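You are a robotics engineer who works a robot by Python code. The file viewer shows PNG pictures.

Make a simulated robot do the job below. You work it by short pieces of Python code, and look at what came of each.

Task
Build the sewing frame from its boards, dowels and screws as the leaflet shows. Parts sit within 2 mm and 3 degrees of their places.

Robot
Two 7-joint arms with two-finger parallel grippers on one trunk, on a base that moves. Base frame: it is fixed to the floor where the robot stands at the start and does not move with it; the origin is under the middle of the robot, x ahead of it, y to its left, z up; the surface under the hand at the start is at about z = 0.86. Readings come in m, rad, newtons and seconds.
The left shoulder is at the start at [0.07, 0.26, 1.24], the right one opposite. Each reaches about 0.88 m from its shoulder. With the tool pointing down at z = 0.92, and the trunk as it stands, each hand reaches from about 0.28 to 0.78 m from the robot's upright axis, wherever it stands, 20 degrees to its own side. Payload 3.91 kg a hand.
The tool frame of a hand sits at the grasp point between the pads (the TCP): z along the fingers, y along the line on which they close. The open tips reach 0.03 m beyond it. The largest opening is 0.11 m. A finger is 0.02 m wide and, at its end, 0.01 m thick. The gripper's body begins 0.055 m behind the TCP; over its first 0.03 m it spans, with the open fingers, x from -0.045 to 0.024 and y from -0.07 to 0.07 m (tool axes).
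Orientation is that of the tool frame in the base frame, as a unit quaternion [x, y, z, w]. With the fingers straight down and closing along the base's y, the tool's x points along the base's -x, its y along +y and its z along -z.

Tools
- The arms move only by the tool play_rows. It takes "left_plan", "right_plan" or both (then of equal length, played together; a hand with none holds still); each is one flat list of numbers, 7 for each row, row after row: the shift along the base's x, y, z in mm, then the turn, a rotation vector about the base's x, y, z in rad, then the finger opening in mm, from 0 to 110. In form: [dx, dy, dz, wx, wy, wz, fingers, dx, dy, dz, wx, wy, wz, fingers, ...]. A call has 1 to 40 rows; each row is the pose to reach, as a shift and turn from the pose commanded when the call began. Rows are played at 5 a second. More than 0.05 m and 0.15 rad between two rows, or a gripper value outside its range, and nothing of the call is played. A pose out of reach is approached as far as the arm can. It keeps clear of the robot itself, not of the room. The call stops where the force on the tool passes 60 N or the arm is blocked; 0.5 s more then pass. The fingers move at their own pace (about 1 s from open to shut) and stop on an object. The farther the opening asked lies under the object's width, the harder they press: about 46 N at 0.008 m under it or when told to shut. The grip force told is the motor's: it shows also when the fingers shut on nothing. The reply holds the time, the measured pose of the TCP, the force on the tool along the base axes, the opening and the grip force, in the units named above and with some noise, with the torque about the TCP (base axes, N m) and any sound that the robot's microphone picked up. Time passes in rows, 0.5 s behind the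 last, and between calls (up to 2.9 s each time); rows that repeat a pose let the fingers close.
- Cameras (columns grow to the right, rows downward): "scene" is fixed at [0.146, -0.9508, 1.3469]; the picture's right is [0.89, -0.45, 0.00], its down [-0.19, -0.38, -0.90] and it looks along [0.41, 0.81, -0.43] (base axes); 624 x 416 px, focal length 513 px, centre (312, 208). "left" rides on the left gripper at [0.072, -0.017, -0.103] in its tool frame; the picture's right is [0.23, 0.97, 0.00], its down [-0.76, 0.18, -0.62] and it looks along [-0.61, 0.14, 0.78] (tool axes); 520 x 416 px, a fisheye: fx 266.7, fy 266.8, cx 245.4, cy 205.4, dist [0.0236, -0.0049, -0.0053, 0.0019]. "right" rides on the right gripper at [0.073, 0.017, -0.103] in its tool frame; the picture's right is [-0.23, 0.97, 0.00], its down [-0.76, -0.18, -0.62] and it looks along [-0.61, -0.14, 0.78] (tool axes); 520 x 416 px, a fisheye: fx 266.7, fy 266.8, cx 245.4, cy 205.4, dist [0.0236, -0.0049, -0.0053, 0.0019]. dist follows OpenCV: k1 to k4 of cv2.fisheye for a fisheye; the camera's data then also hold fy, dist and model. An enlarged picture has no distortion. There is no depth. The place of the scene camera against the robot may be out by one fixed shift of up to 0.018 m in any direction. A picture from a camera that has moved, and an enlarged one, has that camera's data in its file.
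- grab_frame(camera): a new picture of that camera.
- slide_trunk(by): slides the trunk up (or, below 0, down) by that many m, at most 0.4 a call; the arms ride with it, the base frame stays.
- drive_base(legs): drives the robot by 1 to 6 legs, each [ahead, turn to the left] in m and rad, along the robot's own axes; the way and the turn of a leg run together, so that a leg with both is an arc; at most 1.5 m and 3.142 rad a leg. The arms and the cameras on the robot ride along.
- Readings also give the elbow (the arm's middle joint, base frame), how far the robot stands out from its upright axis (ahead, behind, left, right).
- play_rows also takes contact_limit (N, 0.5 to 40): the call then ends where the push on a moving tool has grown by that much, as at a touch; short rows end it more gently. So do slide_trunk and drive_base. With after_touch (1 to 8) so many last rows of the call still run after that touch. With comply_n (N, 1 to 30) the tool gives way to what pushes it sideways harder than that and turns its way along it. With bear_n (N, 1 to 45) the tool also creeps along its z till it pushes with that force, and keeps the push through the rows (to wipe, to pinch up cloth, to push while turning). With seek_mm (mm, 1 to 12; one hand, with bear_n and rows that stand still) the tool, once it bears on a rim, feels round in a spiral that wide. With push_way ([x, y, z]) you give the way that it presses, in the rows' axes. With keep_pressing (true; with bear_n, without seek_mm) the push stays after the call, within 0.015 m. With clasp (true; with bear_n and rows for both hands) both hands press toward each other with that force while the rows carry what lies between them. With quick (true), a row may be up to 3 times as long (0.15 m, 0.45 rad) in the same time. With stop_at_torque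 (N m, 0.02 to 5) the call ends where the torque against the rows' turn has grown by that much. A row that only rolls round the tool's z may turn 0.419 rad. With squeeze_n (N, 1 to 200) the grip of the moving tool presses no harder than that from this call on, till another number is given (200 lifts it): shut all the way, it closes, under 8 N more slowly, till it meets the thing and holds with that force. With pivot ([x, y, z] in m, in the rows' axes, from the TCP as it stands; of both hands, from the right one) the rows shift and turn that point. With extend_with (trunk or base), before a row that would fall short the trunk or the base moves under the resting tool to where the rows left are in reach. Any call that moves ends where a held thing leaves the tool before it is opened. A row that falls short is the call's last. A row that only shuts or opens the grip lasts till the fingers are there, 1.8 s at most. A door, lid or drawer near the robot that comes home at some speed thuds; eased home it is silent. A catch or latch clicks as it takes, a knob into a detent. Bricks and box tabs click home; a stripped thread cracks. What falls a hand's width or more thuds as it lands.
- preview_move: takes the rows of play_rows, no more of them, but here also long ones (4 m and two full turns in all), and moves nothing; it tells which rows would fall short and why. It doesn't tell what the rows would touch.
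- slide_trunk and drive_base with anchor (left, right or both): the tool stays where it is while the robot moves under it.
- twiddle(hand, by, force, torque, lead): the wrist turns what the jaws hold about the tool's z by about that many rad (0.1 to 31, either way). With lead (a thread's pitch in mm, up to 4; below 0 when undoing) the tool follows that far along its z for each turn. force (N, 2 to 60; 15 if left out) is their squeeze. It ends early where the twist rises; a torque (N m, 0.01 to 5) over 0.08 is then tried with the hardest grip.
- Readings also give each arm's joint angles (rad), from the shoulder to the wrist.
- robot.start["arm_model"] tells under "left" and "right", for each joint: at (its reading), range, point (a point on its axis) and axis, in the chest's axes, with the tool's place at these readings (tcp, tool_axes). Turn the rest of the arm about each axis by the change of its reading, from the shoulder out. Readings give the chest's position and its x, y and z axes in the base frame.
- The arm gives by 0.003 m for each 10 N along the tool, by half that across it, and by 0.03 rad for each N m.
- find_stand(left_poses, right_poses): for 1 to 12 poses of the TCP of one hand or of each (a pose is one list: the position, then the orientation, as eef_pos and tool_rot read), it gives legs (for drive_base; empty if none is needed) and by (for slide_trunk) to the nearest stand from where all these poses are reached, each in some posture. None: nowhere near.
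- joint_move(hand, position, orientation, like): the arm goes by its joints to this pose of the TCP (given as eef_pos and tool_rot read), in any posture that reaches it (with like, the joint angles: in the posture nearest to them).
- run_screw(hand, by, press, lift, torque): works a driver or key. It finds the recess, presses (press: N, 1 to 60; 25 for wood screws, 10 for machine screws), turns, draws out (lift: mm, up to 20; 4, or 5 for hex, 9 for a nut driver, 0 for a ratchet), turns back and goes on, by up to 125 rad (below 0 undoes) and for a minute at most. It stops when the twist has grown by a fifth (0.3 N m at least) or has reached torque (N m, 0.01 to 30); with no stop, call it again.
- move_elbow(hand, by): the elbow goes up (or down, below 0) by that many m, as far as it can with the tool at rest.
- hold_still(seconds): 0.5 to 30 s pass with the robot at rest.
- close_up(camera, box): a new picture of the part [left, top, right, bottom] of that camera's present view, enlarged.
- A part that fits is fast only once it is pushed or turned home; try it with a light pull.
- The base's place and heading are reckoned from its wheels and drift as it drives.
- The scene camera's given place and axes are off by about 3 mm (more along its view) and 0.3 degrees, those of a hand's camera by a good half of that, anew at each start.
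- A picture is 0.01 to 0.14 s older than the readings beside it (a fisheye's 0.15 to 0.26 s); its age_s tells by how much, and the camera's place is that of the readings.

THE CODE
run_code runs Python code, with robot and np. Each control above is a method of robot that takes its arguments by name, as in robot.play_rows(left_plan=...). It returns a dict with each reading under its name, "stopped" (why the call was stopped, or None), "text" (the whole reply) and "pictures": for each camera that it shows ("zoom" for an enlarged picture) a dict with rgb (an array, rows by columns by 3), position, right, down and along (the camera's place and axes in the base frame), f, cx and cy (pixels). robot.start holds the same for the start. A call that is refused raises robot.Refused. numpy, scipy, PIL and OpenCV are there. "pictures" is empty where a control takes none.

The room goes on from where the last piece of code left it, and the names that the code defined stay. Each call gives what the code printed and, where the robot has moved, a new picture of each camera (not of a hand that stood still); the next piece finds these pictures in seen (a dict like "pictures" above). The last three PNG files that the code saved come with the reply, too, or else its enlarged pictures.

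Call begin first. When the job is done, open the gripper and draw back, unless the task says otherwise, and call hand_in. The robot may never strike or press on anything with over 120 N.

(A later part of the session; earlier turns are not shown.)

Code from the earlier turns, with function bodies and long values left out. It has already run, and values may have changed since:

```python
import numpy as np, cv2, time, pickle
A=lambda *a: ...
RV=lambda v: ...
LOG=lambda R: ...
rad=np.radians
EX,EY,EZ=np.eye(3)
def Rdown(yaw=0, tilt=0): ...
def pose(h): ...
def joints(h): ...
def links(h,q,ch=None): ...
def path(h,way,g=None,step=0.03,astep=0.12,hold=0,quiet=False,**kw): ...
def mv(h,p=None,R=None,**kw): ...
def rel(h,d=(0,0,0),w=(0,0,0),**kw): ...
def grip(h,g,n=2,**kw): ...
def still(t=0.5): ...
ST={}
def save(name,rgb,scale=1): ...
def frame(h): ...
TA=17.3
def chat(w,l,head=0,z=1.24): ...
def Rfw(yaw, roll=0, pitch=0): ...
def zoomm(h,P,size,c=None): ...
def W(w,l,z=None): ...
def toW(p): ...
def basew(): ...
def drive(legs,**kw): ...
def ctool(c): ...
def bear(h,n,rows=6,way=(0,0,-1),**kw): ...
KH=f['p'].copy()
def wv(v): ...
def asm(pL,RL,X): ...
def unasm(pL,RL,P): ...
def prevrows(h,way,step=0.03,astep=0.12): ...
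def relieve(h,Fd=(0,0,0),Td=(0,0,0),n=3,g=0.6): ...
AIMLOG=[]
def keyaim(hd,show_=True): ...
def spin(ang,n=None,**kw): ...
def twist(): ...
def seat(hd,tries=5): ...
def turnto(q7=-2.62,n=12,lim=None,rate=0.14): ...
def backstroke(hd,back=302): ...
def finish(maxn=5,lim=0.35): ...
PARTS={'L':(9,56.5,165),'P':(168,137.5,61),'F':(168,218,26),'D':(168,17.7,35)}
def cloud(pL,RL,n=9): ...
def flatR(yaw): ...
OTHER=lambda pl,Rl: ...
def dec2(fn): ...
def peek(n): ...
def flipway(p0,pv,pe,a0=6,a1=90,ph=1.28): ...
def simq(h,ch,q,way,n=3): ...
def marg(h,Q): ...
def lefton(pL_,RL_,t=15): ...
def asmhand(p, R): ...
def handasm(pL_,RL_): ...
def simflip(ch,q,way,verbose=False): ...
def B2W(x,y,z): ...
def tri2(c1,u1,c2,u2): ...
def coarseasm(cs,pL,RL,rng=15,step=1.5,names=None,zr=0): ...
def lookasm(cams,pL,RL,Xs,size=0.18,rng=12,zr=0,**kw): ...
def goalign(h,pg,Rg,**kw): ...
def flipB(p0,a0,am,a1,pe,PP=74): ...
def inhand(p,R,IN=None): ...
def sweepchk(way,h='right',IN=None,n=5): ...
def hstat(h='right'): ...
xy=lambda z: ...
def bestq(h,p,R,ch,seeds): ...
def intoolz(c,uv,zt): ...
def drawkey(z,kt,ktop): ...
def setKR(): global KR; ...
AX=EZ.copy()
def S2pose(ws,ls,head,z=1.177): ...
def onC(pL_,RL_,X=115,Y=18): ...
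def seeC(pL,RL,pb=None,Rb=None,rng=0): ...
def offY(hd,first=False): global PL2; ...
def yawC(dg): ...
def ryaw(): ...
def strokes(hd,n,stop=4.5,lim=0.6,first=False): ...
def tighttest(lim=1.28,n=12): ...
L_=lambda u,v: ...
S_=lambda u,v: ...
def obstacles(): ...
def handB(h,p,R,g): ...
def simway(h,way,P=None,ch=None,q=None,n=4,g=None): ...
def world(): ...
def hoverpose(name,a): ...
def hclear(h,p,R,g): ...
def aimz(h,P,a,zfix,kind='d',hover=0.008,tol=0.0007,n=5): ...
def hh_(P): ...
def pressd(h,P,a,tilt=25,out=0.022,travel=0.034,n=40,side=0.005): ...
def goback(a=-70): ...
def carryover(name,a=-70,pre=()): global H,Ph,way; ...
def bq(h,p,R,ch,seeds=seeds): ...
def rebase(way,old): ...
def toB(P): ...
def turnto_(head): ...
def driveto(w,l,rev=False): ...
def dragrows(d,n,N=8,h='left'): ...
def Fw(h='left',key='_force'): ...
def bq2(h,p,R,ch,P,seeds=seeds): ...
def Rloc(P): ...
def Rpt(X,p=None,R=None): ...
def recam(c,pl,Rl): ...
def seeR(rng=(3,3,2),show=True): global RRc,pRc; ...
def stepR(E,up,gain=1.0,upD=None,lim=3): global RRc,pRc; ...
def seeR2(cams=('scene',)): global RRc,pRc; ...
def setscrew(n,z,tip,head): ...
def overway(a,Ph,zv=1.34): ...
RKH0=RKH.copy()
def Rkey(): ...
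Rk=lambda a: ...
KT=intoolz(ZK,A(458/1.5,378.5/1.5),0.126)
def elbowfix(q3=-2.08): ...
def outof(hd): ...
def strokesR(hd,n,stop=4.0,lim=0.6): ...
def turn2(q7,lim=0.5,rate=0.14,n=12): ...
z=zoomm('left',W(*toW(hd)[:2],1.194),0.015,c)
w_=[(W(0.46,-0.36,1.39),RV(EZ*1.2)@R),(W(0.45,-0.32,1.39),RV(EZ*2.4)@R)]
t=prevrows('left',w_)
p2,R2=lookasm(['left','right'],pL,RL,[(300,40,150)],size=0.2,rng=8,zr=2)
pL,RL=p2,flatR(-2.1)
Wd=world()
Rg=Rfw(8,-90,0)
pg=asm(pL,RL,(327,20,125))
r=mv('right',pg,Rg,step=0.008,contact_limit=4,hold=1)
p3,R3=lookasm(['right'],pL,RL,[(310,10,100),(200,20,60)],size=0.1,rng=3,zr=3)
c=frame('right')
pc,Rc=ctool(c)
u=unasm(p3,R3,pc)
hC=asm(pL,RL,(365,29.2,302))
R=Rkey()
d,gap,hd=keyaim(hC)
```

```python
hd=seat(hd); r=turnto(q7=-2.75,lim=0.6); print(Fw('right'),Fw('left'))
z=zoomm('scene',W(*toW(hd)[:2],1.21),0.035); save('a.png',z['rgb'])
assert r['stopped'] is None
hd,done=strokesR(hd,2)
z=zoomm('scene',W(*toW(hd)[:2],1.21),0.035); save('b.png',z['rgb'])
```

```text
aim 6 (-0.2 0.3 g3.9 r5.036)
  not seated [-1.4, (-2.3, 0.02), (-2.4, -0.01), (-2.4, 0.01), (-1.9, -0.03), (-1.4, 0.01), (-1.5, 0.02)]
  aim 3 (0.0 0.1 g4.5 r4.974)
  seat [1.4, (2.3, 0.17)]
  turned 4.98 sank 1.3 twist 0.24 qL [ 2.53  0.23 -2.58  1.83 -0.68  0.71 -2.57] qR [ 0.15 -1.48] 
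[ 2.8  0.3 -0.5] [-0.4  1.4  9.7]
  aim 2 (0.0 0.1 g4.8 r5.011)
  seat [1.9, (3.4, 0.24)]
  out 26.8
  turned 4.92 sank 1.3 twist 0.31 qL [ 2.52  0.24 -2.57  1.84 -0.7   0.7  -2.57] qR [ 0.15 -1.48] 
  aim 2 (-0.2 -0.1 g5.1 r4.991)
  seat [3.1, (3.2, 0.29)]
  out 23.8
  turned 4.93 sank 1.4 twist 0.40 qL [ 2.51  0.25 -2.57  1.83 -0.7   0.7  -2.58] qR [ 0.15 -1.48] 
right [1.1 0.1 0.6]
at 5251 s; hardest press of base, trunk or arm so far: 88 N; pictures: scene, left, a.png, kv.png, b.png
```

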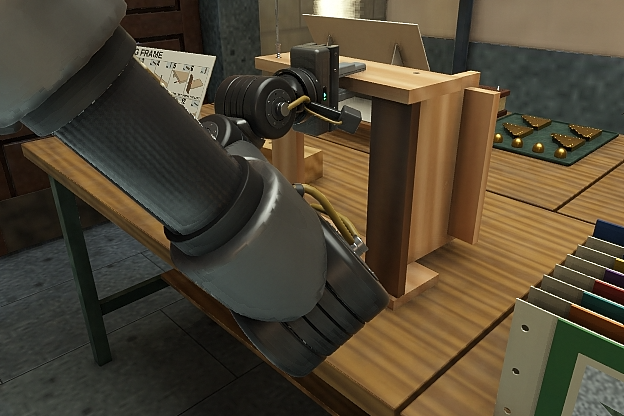

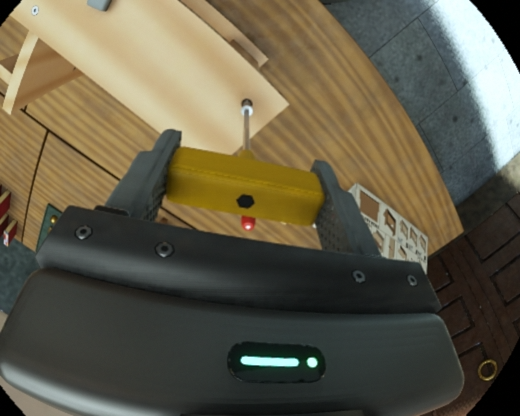

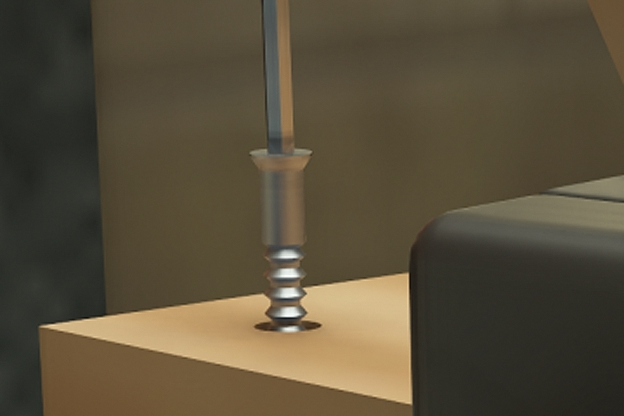

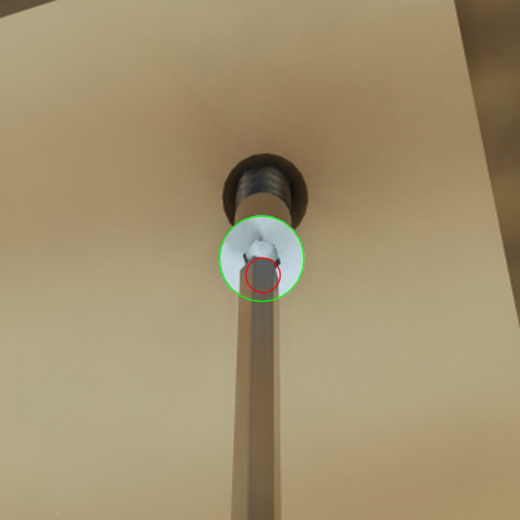

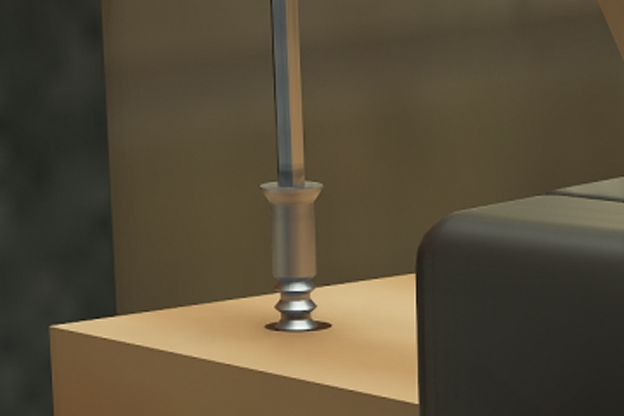

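```python
for n in ['strokesR','backstroke','seat','turnto','turn2','outof','finish','tighttest']:
    peek(n)
print(hd, pose('left')[0], joints('left'))
```

```text
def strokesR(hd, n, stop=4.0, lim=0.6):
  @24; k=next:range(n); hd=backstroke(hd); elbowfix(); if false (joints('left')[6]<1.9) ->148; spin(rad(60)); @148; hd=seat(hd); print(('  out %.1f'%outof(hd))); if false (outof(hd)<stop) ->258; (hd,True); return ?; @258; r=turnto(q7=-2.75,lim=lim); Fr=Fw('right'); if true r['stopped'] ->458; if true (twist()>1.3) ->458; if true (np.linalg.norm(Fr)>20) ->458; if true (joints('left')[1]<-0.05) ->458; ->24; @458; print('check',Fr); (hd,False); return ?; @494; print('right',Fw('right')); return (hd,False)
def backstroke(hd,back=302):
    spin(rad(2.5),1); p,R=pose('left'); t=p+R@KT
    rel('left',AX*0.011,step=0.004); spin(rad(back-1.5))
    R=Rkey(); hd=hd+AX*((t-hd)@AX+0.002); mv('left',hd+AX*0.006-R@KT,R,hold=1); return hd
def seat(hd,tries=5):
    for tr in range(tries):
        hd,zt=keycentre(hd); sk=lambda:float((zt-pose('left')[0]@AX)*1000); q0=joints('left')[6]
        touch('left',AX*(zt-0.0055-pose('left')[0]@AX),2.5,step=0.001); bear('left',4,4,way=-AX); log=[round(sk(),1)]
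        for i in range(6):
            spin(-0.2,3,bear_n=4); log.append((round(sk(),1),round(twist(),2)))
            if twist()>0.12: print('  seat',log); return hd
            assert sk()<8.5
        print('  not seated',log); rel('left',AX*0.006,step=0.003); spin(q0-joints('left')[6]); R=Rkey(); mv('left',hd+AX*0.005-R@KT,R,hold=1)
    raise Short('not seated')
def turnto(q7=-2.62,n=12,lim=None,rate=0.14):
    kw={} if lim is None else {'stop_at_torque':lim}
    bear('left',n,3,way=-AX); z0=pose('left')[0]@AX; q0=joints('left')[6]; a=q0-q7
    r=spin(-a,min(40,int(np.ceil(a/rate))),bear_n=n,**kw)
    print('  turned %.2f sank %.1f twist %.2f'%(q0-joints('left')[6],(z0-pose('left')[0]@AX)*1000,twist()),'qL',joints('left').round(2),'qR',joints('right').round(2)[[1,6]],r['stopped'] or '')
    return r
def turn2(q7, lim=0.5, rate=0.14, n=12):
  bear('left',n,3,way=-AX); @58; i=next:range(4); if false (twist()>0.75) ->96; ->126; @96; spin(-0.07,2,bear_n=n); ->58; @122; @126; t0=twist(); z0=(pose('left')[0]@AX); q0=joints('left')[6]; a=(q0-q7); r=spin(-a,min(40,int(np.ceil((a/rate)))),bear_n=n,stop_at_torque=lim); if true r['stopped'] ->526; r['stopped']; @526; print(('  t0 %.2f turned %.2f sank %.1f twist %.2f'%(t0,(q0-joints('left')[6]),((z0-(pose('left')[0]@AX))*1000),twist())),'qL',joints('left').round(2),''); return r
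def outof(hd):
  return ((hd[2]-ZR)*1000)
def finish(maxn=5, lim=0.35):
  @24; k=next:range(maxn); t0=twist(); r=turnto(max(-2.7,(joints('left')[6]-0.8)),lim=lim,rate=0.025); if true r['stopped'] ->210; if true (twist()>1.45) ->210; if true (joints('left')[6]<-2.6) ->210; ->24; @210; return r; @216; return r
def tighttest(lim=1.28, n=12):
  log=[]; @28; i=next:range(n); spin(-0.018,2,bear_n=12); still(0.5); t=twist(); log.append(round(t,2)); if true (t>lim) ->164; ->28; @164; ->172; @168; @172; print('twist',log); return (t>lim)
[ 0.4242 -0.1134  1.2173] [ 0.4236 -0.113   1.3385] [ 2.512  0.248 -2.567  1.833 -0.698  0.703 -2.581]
at 5251 s; hardest press of base, trunk or arm so far: 88 N; pictures: none, as the robot has not moved
```

```python
hd,done=strokesR(hd,4)
print(hd,done,outof(hd))
```

```text
aim 2 (0.1 -0.1 g4.5 r5.005)
  seat [2.8, (3.2, 0.38)]
  out 22.4
  turned 4.90 sank 1.9 twist 0.47 qL [ 2.5   0.26 -2.56  1.84 -0.7   0.7  -2.57] qR [ 0.15 -1.48] 
  aim 3 (0.1 -0.0 g3.1 r4.984)
  seat [2.8, (2.9, 0.47)]
  out 18.2
  turned 4.94 sank 2.1 twist 0.56 qL [ 2.49  0.26 -2.53  1.84 -0.74  0.68 -2.59] qR [ 0.16 -1.48] 
  aim 5 (-0.4 -0.2 g4.9 r5.014)
  seat [4.3, (3.1, 0.55)]
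  out 17.2
  turned 4.94 sank 3.1 twist 0.65 qL [ 2.49  0.26 -2.54  1.86 -0.73  0.65 -2.58] qR [ 0.15 -1.48] 
  aim 5 (-0.2 0.4 g3.6 r5.014)
  seat [3.2, (3.3, 0.64)]
  out 14.7
  turned 4.92 sank 2.2 twist 0.68 qL [ 2.45  0.31 -2.47  1.85 -0.81  0.64 -2.6 ] qR [ 0.15 -1.48] 
right [-0.1 -2.5 -0.1]
[ 0.4254 -0.1117  1.2082] False 14.70875497673596
at 5358 s; hardest press of base, trunk or arm so far: 88 N; pictures: scene, left, kv.png
```

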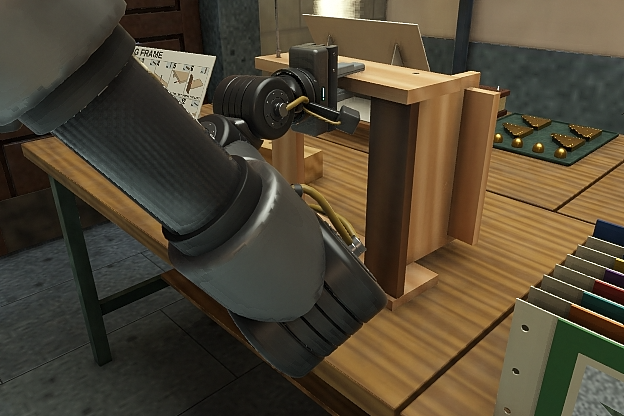

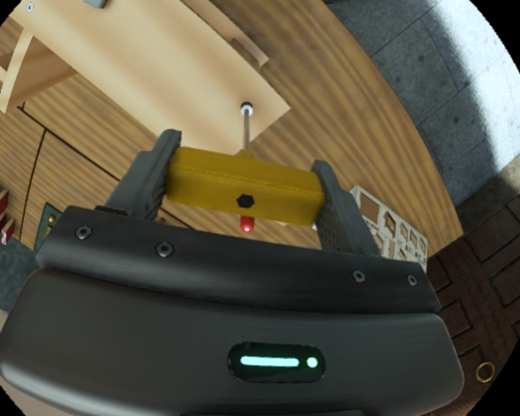

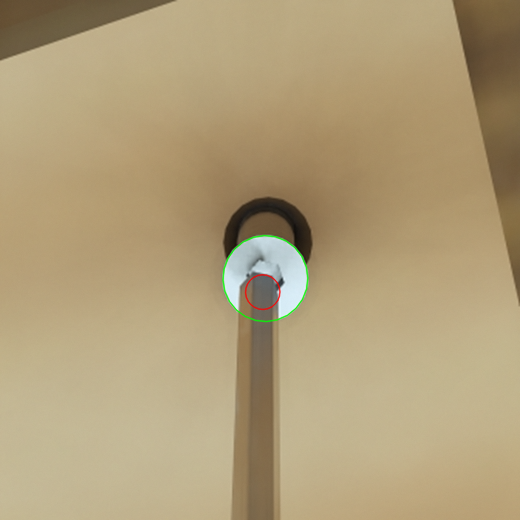

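```python
hd,done=strokesR(hd,3,lim=0.75)
print(hd,done,outof(hd))
```

```text
aim 3 (-0.1 0.2 g3.4 r5.026)
  seat [4.0, (3.5, 0.7)]
  out 12.2
  turned 4.94 sank 2.5 twist 0.80 qL [ 2.47  0.28 -2.52  1.86 -0.74  0.64 -2.58] qR [ 0.15 -1.48] 
  aim 4 (0.1 -0.4 g4.3 r4.996)
  seat [4.2, (4.4, 0.79)]
  out 9.0
  turned 4.94 sank 1.6 twist 0.89 qL [ 2.46  0.28 -2.51  1.86 -0.75  0.63 -2.59] qR [ 0.15 -1.49] 
  aim 1 (0.1 -0.1 g4.5 r5.039)
  seat [4.0, (4.1, 0.87)]
  out 6.6
  turned 4.92 sank 2.6 twist 0.94 qL [ 2.47  0.27 -2.53  1.86 -0.74  0.63 -2.58] qR [ 0.15 -1.49] 
right [-0.  -0.1  0.5]
[ 0.4249 -0.1126  1.2001] False 6.622455995275445
at 5434 s; hardest press of base, trunk or arm so far: 88 N; pictures: scene, left, kv.png
```

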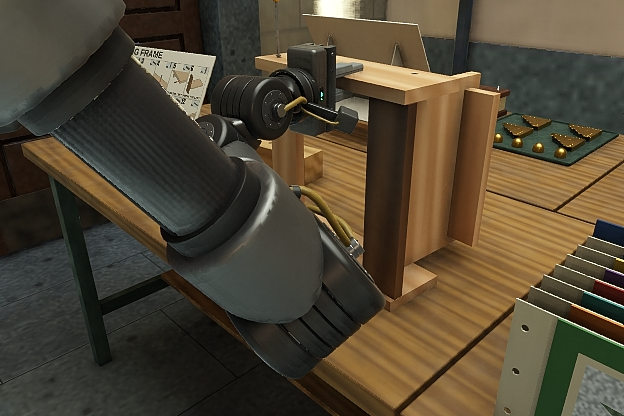

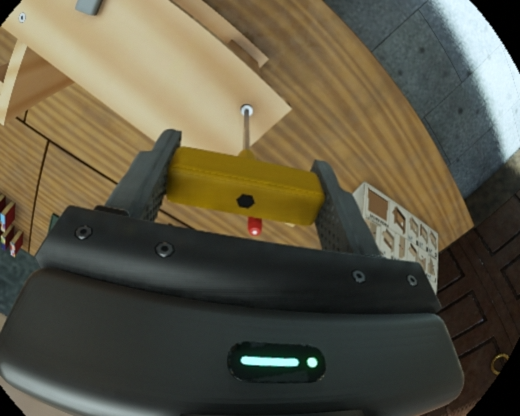

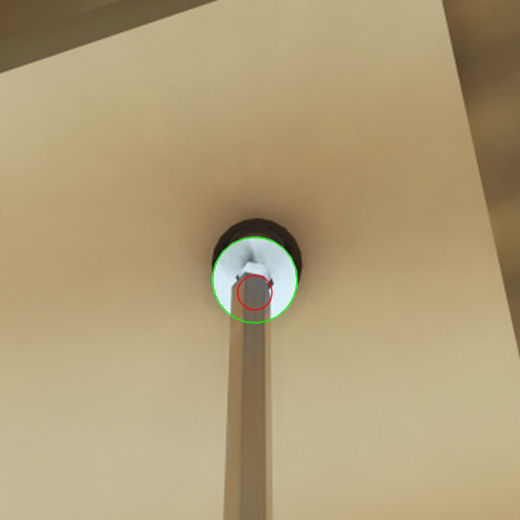

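```python
hd=backstroke(hd); elbowfix()
if joints('left')[6]<1.9: spin(np.radians(60))
hd=seat(hd); print('out',outof(hd))
r=turn2(joints('left')[6]-4.0,lim=0.45,rate=0.12)
print(Fw('right'),joints('left'))
still(0.6)
z=zoomm('scene',W(*toW(hd)[:2],1.2),0.03)
```

```text
aim 6 (0.3 0.3 g4.4 r5.022)
  seat [3.6, (3.4, 0.93)]
out 5.000599957378116
  t0 0.92 turned 3.90 sank 2.1 twist 1.06 qL [ 2.38  0.33 -2.36  1.81 -0.96  0.61 -1.56] 
[ 0.1  3.4 -0.6] [ 2.375  0.332 -2.358  1.813 -0.955  0.611 -1.56 ]
at 5463 s; hardest press of base, trunk or arm so far: 88 N; pictures: scene, left, kv.png
```

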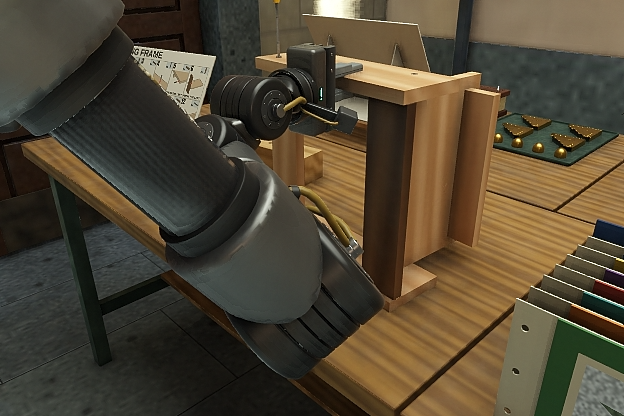

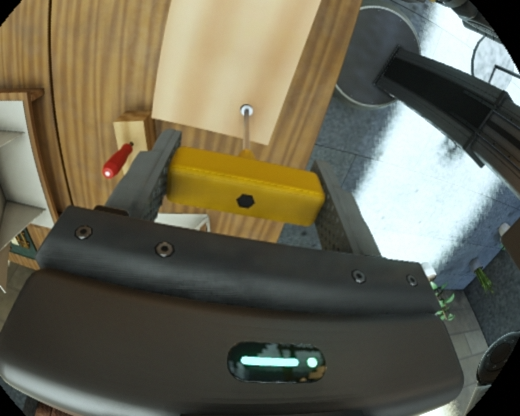

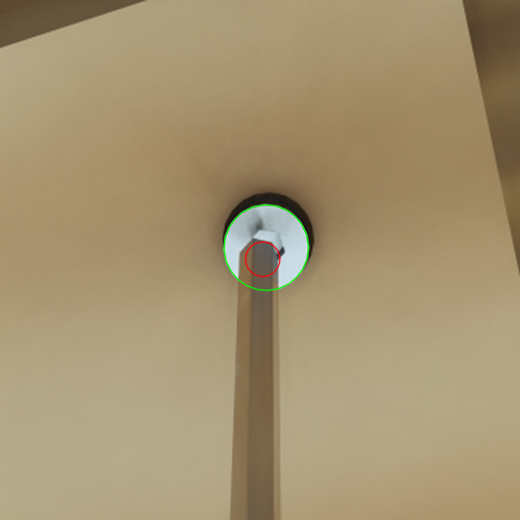

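```python
peek('zoomm')
z=zoomm('scene',hd*A([1,1,0])+A([0,0,1.2]),0.03)
save('z.png',z['rgb'],1)
```

```text
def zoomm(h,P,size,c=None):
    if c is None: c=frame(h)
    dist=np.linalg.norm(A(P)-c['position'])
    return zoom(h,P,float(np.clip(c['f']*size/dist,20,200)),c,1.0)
at 5463 s; hardest press of base, trunk or arm so far: 88 N; pictures: z.png
```

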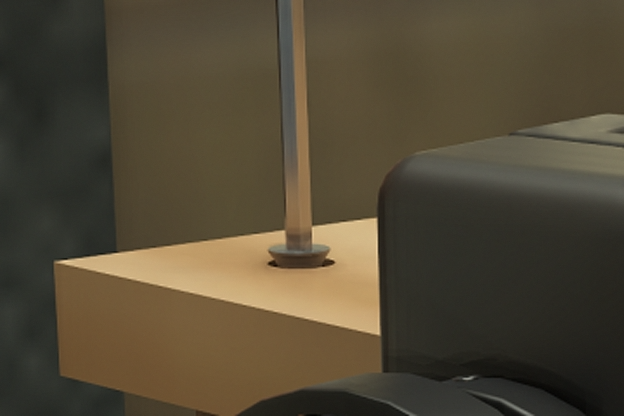

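```python
hd=backstroke(hd,back=242); elbowfix()
print(joints('left'))
if joints('left')[6]<1.9: spin(np.radians(60))
hd=seat(hd); print('out',outof(hd))
r=turn2(joints('left')[6]-2.6,lim=0.4,rate=0.1)
print(Fw('right'),joints('left'))
still(0.6)
z=zoomm('scene',hd*A([1,1,0])+A([0,0,1.2]),0.03)
save('z.png',z['rgb'],1)
```

```text
[ 2.253  0.452 -2.077  1.801 -1.241  0.545  2.564]
  aim 5 (0.0 0.3 g3.9 r5.003)
  seat [2.9, (2.9, 1.04)]
out 2.475069572314581
  t0 0.94 turned 2.56 sank 2.1 twist 1.06 qL [ 2.33  0.37 -2.28  1.78 -1.04  0.61 -0.17] 
[0.3 3.7 0. ] [ 2.33   0.37  -2.285  1.785 -1.045  0.609 -0.173]
at 5488 s; hardest press of base, trunk or arm so far: 88 N; pictures: scene, left, kv.png, z.png
```

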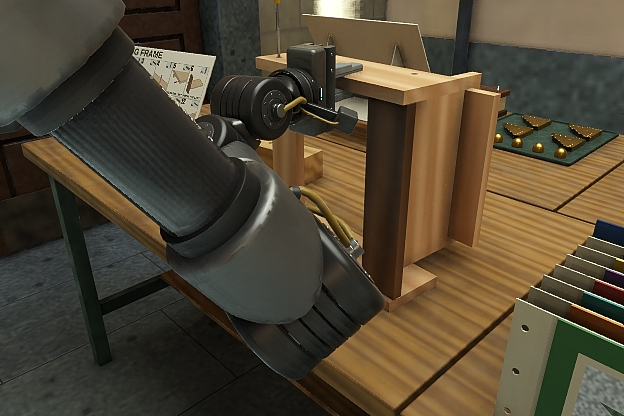

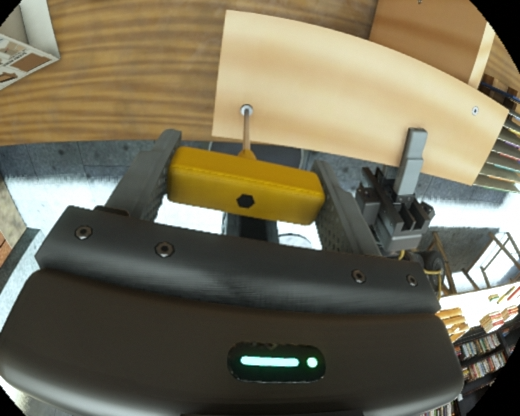

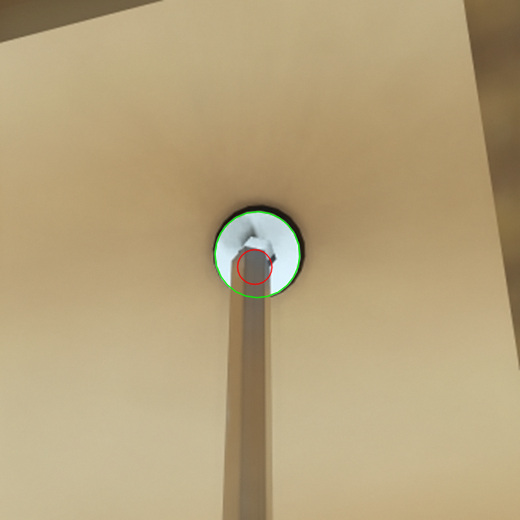

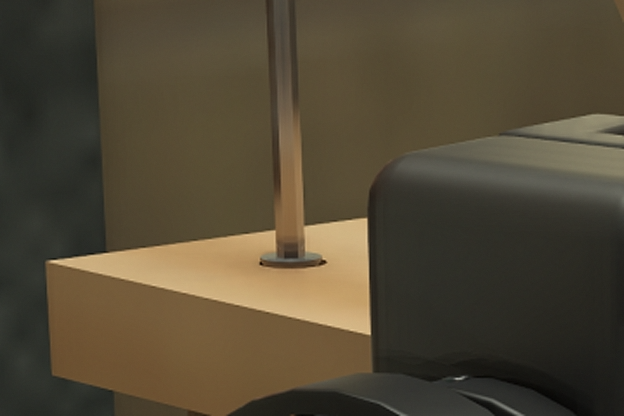

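```python
r=finish()
print(Fw('right'),joints('left'),twist())
still(0.6)
z=zoomm('scene',hd*A([1,1,0])+A([0,0,1.2]),0.03)
save('z.png',z['rgb'],1)
```

```text
turned 0.76 sank 0.2 twist 1.06 qL [ 2.37  0.34 -2.35  1.8  -0.97  0.62 -0.94] qR [ 0.15 -1.5 ] 
  turned 0.76 sank 1.3 twist 1.10 qL [ 2.4   0.31 -2.42  1.83 -0.87  0.62 -1.7 ] qR [ 0.15 -1.5 ] 
  [left] stopped in row 26 (left hand): the torque grew by the amount asked; the commanded pose is now the measured one
  turned 0.57 sank 0.1 twist 0.29 qL [ 2.43  0.29 -2.48  1.84 -0.8   0.62 -2.28] qR [ 0.15 -1.5 ] stopped in row 26 (left hand): the torque grew by the amount asked; the commanded pose is now the measured one
[-0.9  2.2 -0.1] [ 2.431  0.293 -2.478  1.84  -0.803  0.623 -2.276] 0.2885336681677519
at 5511 s; hardest press of base, trunk or arm so far: 88 N; pictures: scene, left, z.png
```

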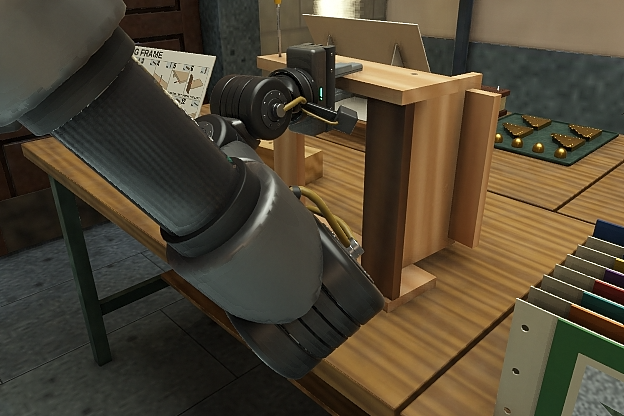

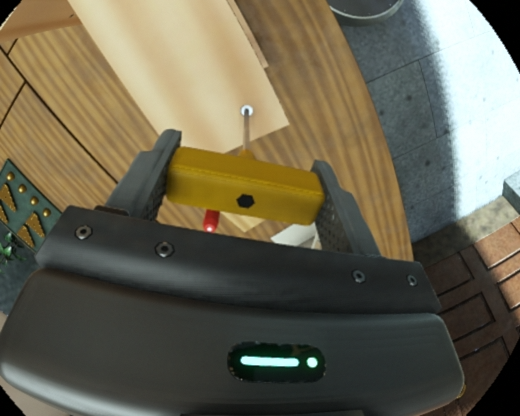

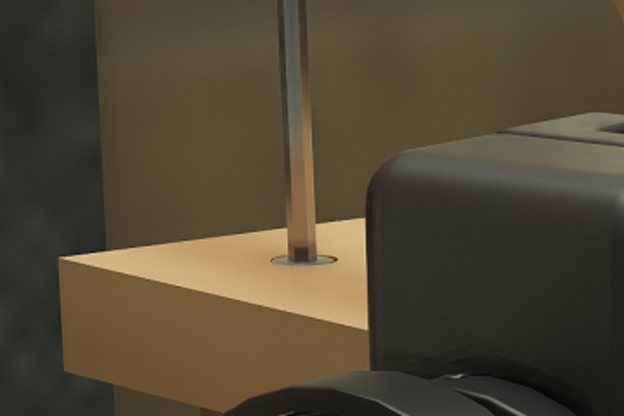

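```python
bear('left',14,4,way=-AX); ok=tighttest(); print(ok, joints('left'), Fw('right'))
```

```text
twist [0.44, 0.92, 1.29]
True [ 2.429  0.295 -2.478  1.84  -0.801  0.62  -2.292] [-0.5  2.4  0.3]
at 5515 s; hardest press of base, trunk or arm so far: 88 N; pictures: scene
```

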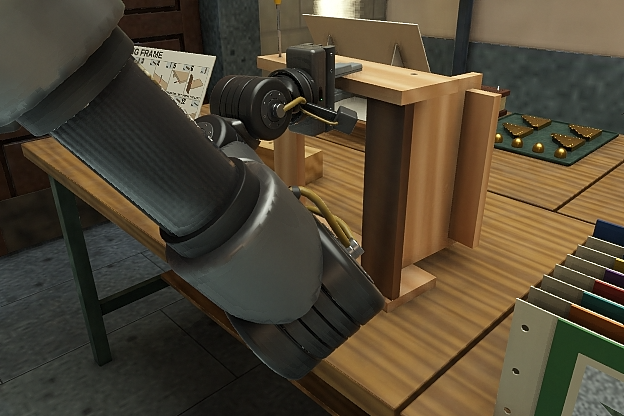

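```python
spin(-0.009,2,bear_n=12); still(0.5); print(twist())
spin(np.radians(3.5),2); print(twist())
rel('left',AX*0.012,step=0.004); print(Fw('left'))
rel('left',AX*0.06)
print(pose('left')[0],joints('left'))
still(0.6)
z=zoomm('scene',hd*A([1,1,0])+A([0,0,1.2]),0.03)
save('z.png',z['rgb'],1)
peek('keyhome')
```

```text
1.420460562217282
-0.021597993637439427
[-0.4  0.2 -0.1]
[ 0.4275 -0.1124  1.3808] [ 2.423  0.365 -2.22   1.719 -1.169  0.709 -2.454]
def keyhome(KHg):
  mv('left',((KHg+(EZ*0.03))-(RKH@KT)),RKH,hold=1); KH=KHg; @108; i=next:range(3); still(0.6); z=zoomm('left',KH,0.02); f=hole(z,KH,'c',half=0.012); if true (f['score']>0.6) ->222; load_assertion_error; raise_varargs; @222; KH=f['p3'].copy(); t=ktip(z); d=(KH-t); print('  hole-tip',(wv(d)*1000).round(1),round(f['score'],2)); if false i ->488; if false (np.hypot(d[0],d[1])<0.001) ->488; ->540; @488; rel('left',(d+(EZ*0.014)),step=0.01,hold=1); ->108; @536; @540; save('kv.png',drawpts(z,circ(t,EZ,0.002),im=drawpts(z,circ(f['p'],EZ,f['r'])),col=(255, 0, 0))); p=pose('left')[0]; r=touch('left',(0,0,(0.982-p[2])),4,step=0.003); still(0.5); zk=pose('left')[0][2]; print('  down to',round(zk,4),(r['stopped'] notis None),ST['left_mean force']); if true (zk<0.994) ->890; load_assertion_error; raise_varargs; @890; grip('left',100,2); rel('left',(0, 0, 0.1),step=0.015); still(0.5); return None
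at 5520 s; hardest press of base, trunk or arm so far: 88 N; pictures: scene, left, z.png
```

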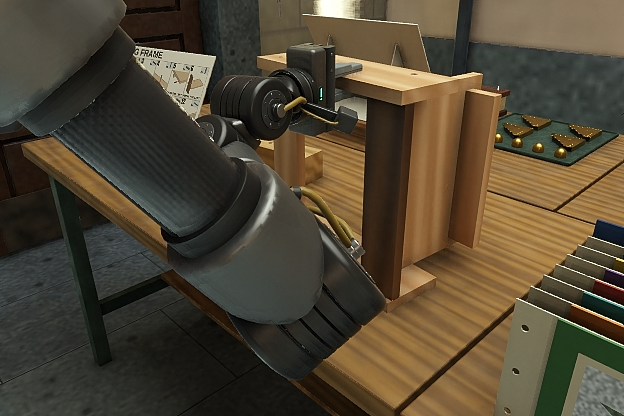

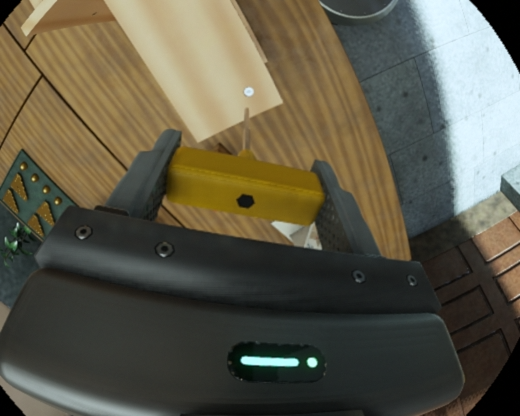

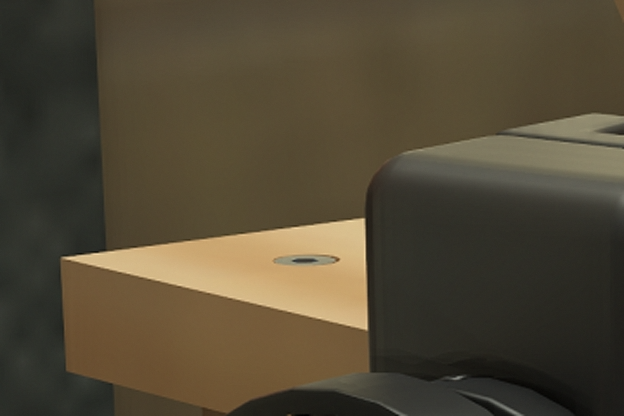

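```python
for n in ['relieve','mv','rel','path','prevrows','simway','world','obstacles','drive','driveto','turnto_','trunk','basew','chat','bq','bq2','Rfw','Rdown','W','toW','wv','FD','asm','unasm','two','hstat','st2','Fw','grip']:
    try: peek(n)
    except Exception as e: print(n,'ERR',e)
print(basew(), PARTS.keys() if hasattr(PARTS,'keys') else PARTS, pL, RL)
```

```text
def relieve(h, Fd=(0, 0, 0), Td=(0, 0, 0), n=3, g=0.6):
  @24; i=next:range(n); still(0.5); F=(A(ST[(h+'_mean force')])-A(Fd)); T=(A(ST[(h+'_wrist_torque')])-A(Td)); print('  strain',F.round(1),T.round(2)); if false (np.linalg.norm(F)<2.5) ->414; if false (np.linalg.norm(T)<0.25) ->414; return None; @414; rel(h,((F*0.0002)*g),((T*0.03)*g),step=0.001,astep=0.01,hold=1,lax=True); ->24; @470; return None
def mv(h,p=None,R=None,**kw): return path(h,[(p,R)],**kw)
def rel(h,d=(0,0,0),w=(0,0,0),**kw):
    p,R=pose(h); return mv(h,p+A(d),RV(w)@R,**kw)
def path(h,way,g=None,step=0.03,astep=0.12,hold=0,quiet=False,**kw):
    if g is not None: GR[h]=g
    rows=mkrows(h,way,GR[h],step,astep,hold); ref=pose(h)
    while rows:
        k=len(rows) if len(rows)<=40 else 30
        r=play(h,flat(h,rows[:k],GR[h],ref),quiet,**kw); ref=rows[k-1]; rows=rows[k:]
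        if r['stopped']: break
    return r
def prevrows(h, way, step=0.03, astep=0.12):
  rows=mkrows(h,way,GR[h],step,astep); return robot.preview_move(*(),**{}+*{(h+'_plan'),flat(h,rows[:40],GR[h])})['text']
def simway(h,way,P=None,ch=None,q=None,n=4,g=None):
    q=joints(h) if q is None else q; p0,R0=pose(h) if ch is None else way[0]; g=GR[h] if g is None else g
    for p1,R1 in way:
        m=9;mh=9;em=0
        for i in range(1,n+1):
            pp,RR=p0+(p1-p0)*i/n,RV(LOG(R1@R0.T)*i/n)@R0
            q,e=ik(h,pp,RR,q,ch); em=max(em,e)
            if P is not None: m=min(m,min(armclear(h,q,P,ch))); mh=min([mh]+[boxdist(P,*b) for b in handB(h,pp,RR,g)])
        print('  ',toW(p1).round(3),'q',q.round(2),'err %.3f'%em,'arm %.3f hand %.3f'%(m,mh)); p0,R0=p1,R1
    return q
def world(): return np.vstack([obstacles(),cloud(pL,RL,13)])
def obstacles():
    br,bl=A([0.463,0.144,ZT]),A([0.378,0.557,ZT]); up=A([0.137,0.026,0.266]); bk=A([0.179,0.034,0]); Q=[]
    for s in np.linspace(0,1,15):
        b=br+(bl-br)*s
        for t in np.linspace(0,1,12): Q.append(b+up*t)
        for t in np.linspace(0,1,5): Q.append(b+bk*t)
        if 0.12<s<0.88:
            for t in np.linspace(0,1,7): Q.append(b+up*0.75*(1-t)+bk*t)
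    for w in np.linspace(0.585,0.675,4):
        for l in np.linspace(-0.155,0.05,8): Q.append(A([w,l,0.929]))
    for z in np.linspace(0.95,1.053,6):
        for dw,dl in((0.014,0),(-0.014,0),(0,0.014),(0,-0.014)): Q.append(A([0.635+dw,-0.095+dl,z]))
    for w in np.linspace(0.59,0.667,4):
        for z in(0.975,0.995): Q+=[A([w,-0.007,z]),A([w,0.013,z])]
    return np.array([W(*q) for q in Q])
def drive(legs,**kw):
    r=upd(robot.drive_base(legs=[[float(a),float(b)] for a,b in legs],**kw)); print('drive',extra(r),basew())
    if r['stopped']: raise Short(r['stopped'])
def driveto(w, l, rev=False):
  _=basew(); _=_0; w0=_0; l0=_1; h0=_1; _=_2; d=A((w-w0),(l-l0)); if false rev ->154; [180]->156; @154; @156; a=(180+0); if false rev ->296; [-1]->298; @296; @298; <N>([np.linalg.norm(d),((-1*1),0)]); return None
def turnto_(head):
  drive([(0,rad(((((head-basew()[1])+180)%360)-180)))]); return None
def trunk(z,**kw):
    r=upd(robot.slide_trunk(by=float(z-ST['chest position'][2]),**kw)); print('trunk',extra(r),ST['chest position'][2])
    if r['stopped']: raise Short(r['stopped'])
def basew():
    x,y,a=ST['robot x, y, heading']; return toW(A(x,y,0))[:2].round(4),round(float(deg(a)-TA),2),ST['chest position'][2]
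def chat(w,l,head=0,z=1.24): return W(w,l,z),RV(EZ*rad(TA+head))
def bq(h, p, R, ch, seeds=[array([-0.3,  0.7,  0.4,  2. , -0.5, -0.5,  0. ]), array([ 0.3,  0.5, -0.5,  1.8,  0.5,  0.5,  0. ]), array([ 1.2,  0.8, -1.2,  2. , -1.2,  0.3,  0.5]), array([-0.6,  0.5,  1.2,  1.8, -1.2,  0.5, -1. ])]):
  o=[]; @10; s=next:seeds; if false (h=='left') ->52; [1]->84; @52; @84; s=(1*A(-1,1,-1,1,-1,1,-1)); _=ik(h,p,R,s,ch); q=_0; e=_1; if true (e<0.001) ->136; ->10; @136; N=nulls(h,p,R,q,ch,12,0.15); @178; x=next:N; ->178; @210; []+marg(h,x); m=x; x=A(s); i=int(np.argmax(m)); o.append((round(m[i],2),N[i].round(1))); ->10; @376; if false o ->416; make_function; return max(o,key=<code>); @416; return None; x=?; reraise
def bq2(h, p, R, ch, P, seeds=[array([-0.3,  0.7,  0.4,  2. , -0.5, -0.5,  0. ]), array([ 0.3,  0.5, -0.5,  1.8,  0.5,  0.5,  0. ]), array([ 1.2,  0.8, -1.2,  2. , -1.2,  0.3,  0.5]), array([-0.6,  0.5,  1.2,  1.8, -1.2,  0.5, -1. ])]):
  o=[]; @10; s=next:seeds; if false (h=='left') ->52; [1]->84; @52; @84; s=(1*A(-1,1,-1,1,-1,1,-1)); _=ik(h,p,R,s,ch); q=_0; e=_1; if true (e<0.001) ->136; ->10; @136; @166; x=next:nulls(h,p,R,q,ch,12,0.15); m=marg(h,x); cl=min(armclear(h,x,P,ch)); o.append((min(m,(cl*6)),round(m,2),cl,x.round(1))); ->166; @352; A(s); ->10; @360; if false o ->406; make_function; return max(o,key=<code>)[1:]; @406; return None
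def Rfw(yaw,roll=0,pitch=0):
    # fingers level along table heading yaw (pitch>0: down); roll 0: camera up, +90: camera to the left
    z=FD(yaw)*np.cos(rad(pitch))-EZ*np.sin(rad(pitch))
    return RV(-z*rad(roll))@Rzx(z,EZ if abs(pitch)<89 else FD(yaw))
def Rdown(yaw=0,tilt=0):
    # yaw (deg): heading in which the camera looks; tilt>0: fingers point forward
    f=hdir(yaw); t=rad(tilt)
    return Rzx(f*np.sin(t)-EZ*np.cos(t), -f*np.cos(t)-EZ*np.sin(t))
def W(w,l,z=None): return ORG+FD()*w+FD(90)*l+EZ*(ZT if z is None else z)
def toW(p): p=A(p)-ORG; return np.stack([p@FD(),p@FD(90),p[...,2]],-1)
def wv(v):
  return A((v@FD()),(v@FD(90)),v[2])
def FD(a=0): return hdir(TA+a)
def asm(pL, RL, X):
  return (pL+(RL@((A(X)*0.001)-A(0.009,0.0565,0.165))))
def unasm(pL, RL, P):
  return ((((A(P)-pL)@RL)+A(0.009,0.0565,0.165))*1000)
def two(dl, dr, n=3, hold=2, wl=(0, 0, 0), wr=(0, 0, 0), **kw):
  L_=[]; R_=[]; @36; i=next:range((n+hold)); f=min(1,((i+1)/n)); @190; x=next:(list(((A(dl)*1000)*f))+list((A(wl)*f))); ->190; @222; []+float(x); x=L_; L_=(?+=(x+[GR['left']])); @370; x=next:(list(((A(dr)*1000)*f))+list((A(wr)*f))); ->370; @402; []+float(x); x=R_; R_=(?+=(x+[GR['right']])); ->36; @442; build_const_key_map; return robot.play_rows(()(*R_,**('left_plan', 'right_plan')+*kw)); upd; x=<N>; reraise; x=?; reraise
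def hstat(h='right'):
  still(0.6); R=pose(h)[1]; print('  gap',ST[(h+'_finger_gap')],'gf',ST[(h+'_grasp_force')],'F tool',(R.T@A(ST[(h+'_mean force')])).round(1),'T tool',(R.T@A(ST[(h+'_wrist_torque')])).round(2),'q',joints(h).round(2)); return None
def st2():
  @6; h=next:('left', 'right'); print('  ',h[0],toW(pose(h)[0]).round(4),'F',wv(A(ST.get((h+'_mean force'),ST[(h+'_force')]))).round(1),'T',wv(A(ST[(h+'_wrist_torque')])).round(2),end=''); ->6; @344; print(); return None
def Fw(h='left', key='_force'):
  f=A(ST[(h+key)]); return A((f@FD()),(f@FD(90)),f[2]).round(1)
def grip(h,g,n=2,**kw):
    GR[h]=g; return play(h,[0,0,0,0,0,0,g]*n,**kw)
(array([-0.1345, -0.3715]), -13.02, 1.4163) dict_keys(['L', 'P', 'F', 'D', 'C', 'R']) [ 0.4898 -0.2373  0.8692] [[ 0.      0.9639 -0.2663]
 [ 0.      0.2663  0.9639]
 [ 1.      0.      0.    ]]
at 5520 s; hardest press of base, trunk or arm so far: 88 N; pictures: none, as the robot has not moved
```

```python
relieve('right')
grip('right',50,4)
p,R=pose('right')
print(toW(p),wv(R[:,2]),joints('right'))
print(prevrows('right',[(p-R[:,2]*0.07,R)]))
simway('right',[(p-R[:,2]*0.07,R)],world())
```

```text
strain [-1.9  0.8 -0.2] [0.01 0.07 0.08]
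[ 0.405  -0.4559  1.1869] [ 0.9882  0.1531 -0.0015] [ 0.611  0.155 -1.422  1.909  1.073 -0.679 -1.491]
every row is in reach
   [ 0.336 -0.467  1.187] q [ 0.47  0.18 -1.47  2.14  1.25 -0.62 -1.77] err 0.000 arm 0.086 hand 0.015
at 5522 s; hardest press of base, trunk or arm so far: 88 N; pictures: scene, right
```

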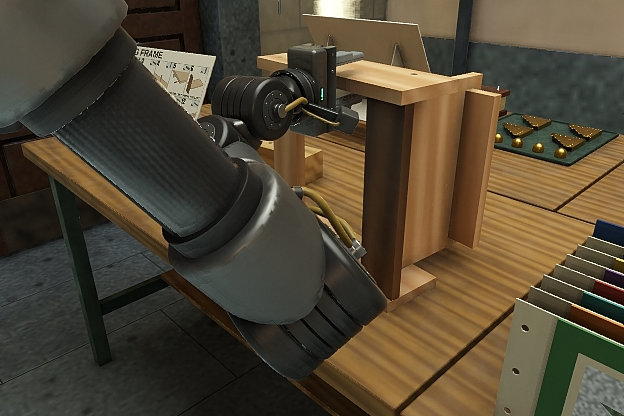

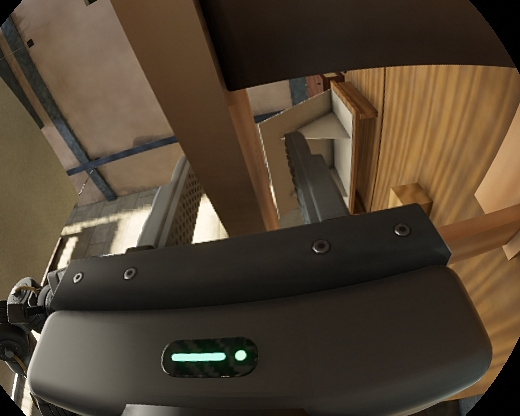

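```python
p,R=pose('right')
way=[(p-R[:,2]*0.09,R),(p-R[:,2]*0.11+EZ*0.07,R)]
print(prevrows('right',way)); simway('right',way,world())
r=path('right',way[:1],step=0.015)
print(Fw('right'))
r=path('right',way[1:],step=0.02)
print(joints('right'),toW(pose('right')[0]))
print(toW(KH), wv(RKH0[:,0]), wv(RKH0[:,2]), KT, LOG(KR))
print(toW(pose('left')[0]),wv(pose('left')[1][:,0]),joints('left'))
print(robot.start['arm_model']['left'].keys() if hasattr(robot.start['arm_model']['left'],'keys') else type(robot.start['arm_model']['left']))
```

```text
every row is in reach
   [ 0.316 -0.47   1.187] q [ 0.43  0.19 -1.48  2.2   1.28 -0.59 -1.85] err 0.000 arm 0.091 hand 0.015
   [ 0.296 -0.473  1.257] q [ 0.38  0.02 -1.36  2.43  1.43 -0.69 -2.31] err 0.000 arm 0.161 hand 0.047
[-0.3 -0.6  0.5]
[ 0.225 -0.026 -1.185  2.419  1.182 -0.716 -2.299] [ 0.2953 -0.4714  1.2558]
[0.6252 0.0053 0.9293] [-0.1323  0.9912  0.    ] [ 0.  0. -1.] [-0.0004  0.0013  0.126 ] [ 0.0099 -0.0138  0.    ]
[ 0.4277 -0.2829  1.3835] [-0.7073 -0.7068 -0.0147] [ 2.423  0.363 -2.222  1.717 -1.169  0.71  -2.457]
dict_keys(['at', 'range', 'point', 'axis', 'slides', 'tcp', 'tool_axes'])
at 5525 s; hardest press of base, trunk or arm so far: 88 N; pictures: scene, right
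```

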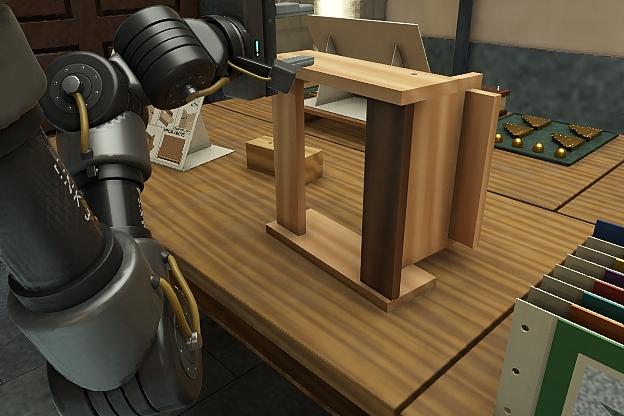

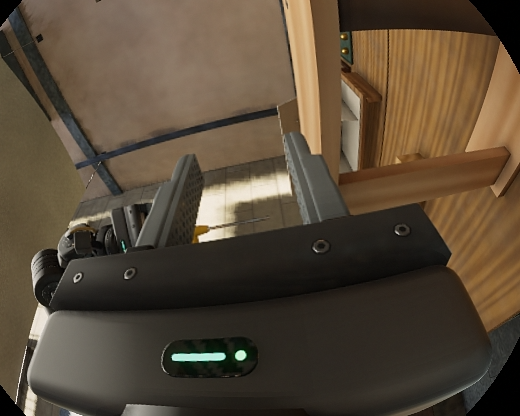

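```python
peek('links'); peek('armclear'); peek('handB'); peek('ik'); peek('marg')
am=robot.start['arm_model']
print(am['left']['range'],am['right']['range'])
for h in('left','right'): print(h,toW(A(links(h,joints(h)))).round(3))
RK=RKH0@KR
for z in(1.416,1.35,1.3,1.24):
    ch=chat(-0.078,-0.386,-16.6,z)
    print(z,[bq('left',KH+EZ*dz-RK@KT,RK,ch) for dz in(0.03,-0.063)])
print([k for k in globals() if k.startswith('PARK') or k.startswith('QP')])
```

```text
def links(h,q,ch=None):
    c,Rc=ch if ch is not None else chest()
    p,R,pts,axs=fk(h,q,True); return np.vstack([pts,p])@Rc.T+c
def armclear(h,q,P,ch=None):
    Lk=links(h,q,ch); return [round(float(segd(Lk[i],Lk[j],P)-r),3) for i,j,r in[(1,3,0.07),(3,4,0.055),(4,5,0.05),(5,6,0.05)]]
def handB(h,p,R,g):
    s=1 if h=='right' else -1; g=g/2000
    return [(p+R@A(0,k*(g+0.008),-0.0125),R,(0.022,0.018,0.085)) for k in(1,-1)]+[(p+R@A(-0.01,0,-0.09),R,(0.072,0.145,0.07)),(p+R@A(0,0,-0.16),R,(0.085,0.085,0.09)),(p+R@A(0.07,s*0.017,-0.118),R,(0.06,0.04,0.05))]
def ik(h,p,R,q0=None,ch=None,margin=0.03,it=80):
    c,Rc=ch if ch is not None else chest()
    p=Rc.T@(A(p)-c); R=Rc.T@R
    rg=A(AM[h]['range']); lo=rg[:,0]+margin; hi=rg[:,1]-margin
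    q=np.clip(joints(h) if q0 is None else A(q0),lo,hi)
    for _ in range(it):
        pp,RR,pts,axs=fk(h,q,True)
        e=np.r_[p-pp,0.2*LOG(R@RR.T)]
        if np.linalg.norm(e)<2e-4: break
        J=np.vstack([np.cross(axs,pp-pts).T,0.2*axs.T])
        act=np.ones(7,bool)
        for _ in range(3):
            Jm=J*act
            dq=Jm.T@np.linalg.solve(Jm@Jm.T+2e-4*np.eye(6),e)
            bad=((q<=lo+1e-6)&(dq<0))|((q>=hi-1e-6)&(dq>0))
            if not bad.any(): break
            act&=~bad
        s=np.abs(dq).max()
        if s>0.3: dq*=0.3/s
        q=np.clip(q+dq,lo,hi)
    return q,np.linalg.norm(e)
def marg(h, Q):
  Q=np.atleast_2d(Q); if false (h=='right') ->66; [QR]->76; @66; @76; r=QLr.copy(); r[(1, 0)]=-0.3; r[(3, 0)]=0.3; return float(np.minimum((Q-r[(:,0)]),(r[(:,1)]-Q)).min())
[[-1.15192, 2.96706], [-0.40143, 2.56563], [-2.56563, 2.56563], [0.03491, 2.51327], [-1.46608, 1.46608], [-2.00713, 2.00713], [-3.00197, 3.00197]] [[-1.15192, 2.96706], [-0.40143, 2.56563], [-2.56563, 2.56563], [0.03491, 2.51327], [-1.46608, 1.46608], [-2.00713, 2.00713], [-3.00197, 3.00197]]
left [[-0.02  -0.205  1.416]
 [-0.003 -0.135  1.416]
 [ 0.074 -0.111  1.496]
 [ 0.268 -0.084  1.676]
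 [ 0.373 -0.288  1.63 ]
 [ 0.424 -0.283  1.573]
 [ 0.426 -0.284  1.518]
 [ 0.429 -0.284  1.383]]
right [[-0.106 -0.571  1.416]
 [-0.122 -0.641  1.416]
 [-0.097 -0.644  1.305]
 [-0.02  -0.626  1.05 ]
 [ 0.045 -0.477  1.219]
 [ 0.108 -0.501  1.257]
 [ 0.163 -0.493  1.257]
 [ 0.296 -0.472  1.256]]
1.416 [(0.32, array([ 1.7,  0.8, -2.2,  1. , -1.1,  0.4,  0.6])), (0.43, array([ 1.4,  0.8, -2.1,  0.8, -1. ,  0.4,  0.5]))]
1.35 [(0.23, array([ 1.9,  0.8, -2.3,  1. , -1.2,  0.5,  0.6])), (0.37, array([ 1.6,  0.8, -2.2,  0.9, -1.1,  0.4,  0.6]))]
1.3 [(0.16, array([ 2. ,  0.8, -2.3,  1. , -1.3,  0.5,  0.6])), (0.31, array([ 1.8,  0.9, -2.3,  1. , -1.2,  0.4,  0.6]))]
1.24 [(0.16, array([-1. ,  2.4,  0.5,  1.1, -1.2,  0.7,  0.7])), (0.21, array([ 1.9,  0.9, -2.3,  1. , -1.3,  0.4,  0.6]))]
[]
at 5525 s; hardest press of base, trunk or arm so far: 88 N; pictures: none, as the robot has not moved
```

```python
drive([(0.058,np.radians(-3.6))])
print(toW(pose('right')[0]),toW(pose('left')[0]))
wayK=[(W(0.52,-0.12,1.37),Rdown(TA+175-180+0)),]
p,R=pose('left')
print('cam looks along',np.degrees(np.arctan2(*(-wv(R[:,0]))[[1,0]])), 'target', np.degrees(np.arctan2(*(-wv(RK[:,0]))[[1,0]])))
way=[(W(0.50,-0.15,1.37),RV(LOG(RK@R.T)*0.5)@R),(W(0.56,-0.02,1.25),RK),(KH+EZ*0.08-RK@KT,RK)]
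print(np.degrees(LOG(RK@R.T)))
print(prevrows('left',way)); simway('left',way,world())
```

```text
drive  (array([-0.0763, -0.3889]), -16.57, 1.4146)
[ 0.3506 -0.5155  1.2544] [ 0.4972 -0.3385  1.3801]
cam looks along 41.380967879677385 target -82.3960964312952
[  -0.0525   -0.3733 -123.777 ]
left hand would fall short: row 5, 6, 7, 8, 9, 10, 11, 12, 13, 14, 15, 16, 17, 18, 19, 20, 21, 22, 23, 24, 25 (row 5: joint 3, 7 at its end (1 is at the shoulder); short by 0.007 m and 0.035 rad; another posture of the arm reaches the last pose; with extend_with the robot looks for a place from which the rows are in reach)
   [ 0.5  -0.15  1.37] q [ 2.73  0.58 -2.54  2.29 -1.03  0.31 -2.97] err 0.124 arm 0.235 hand 0.149
   [ 0.56 -0.02  1.25] q [ 2.07  0.26 -2.54  2.48 -1.44 -1.04 -2.97] err 0.329 arm 0.052 hand 0.165
   [0.625 0.007 1.135] q [ 1.95  0.36 -2.54  2.48 -1.44 -1.25 -2.97] err 0.363 arm 0.023 hand 0.094
at 5527 s; hardest press of base, trunk or arm so far: 88 N; pictures: scene, right, left
```

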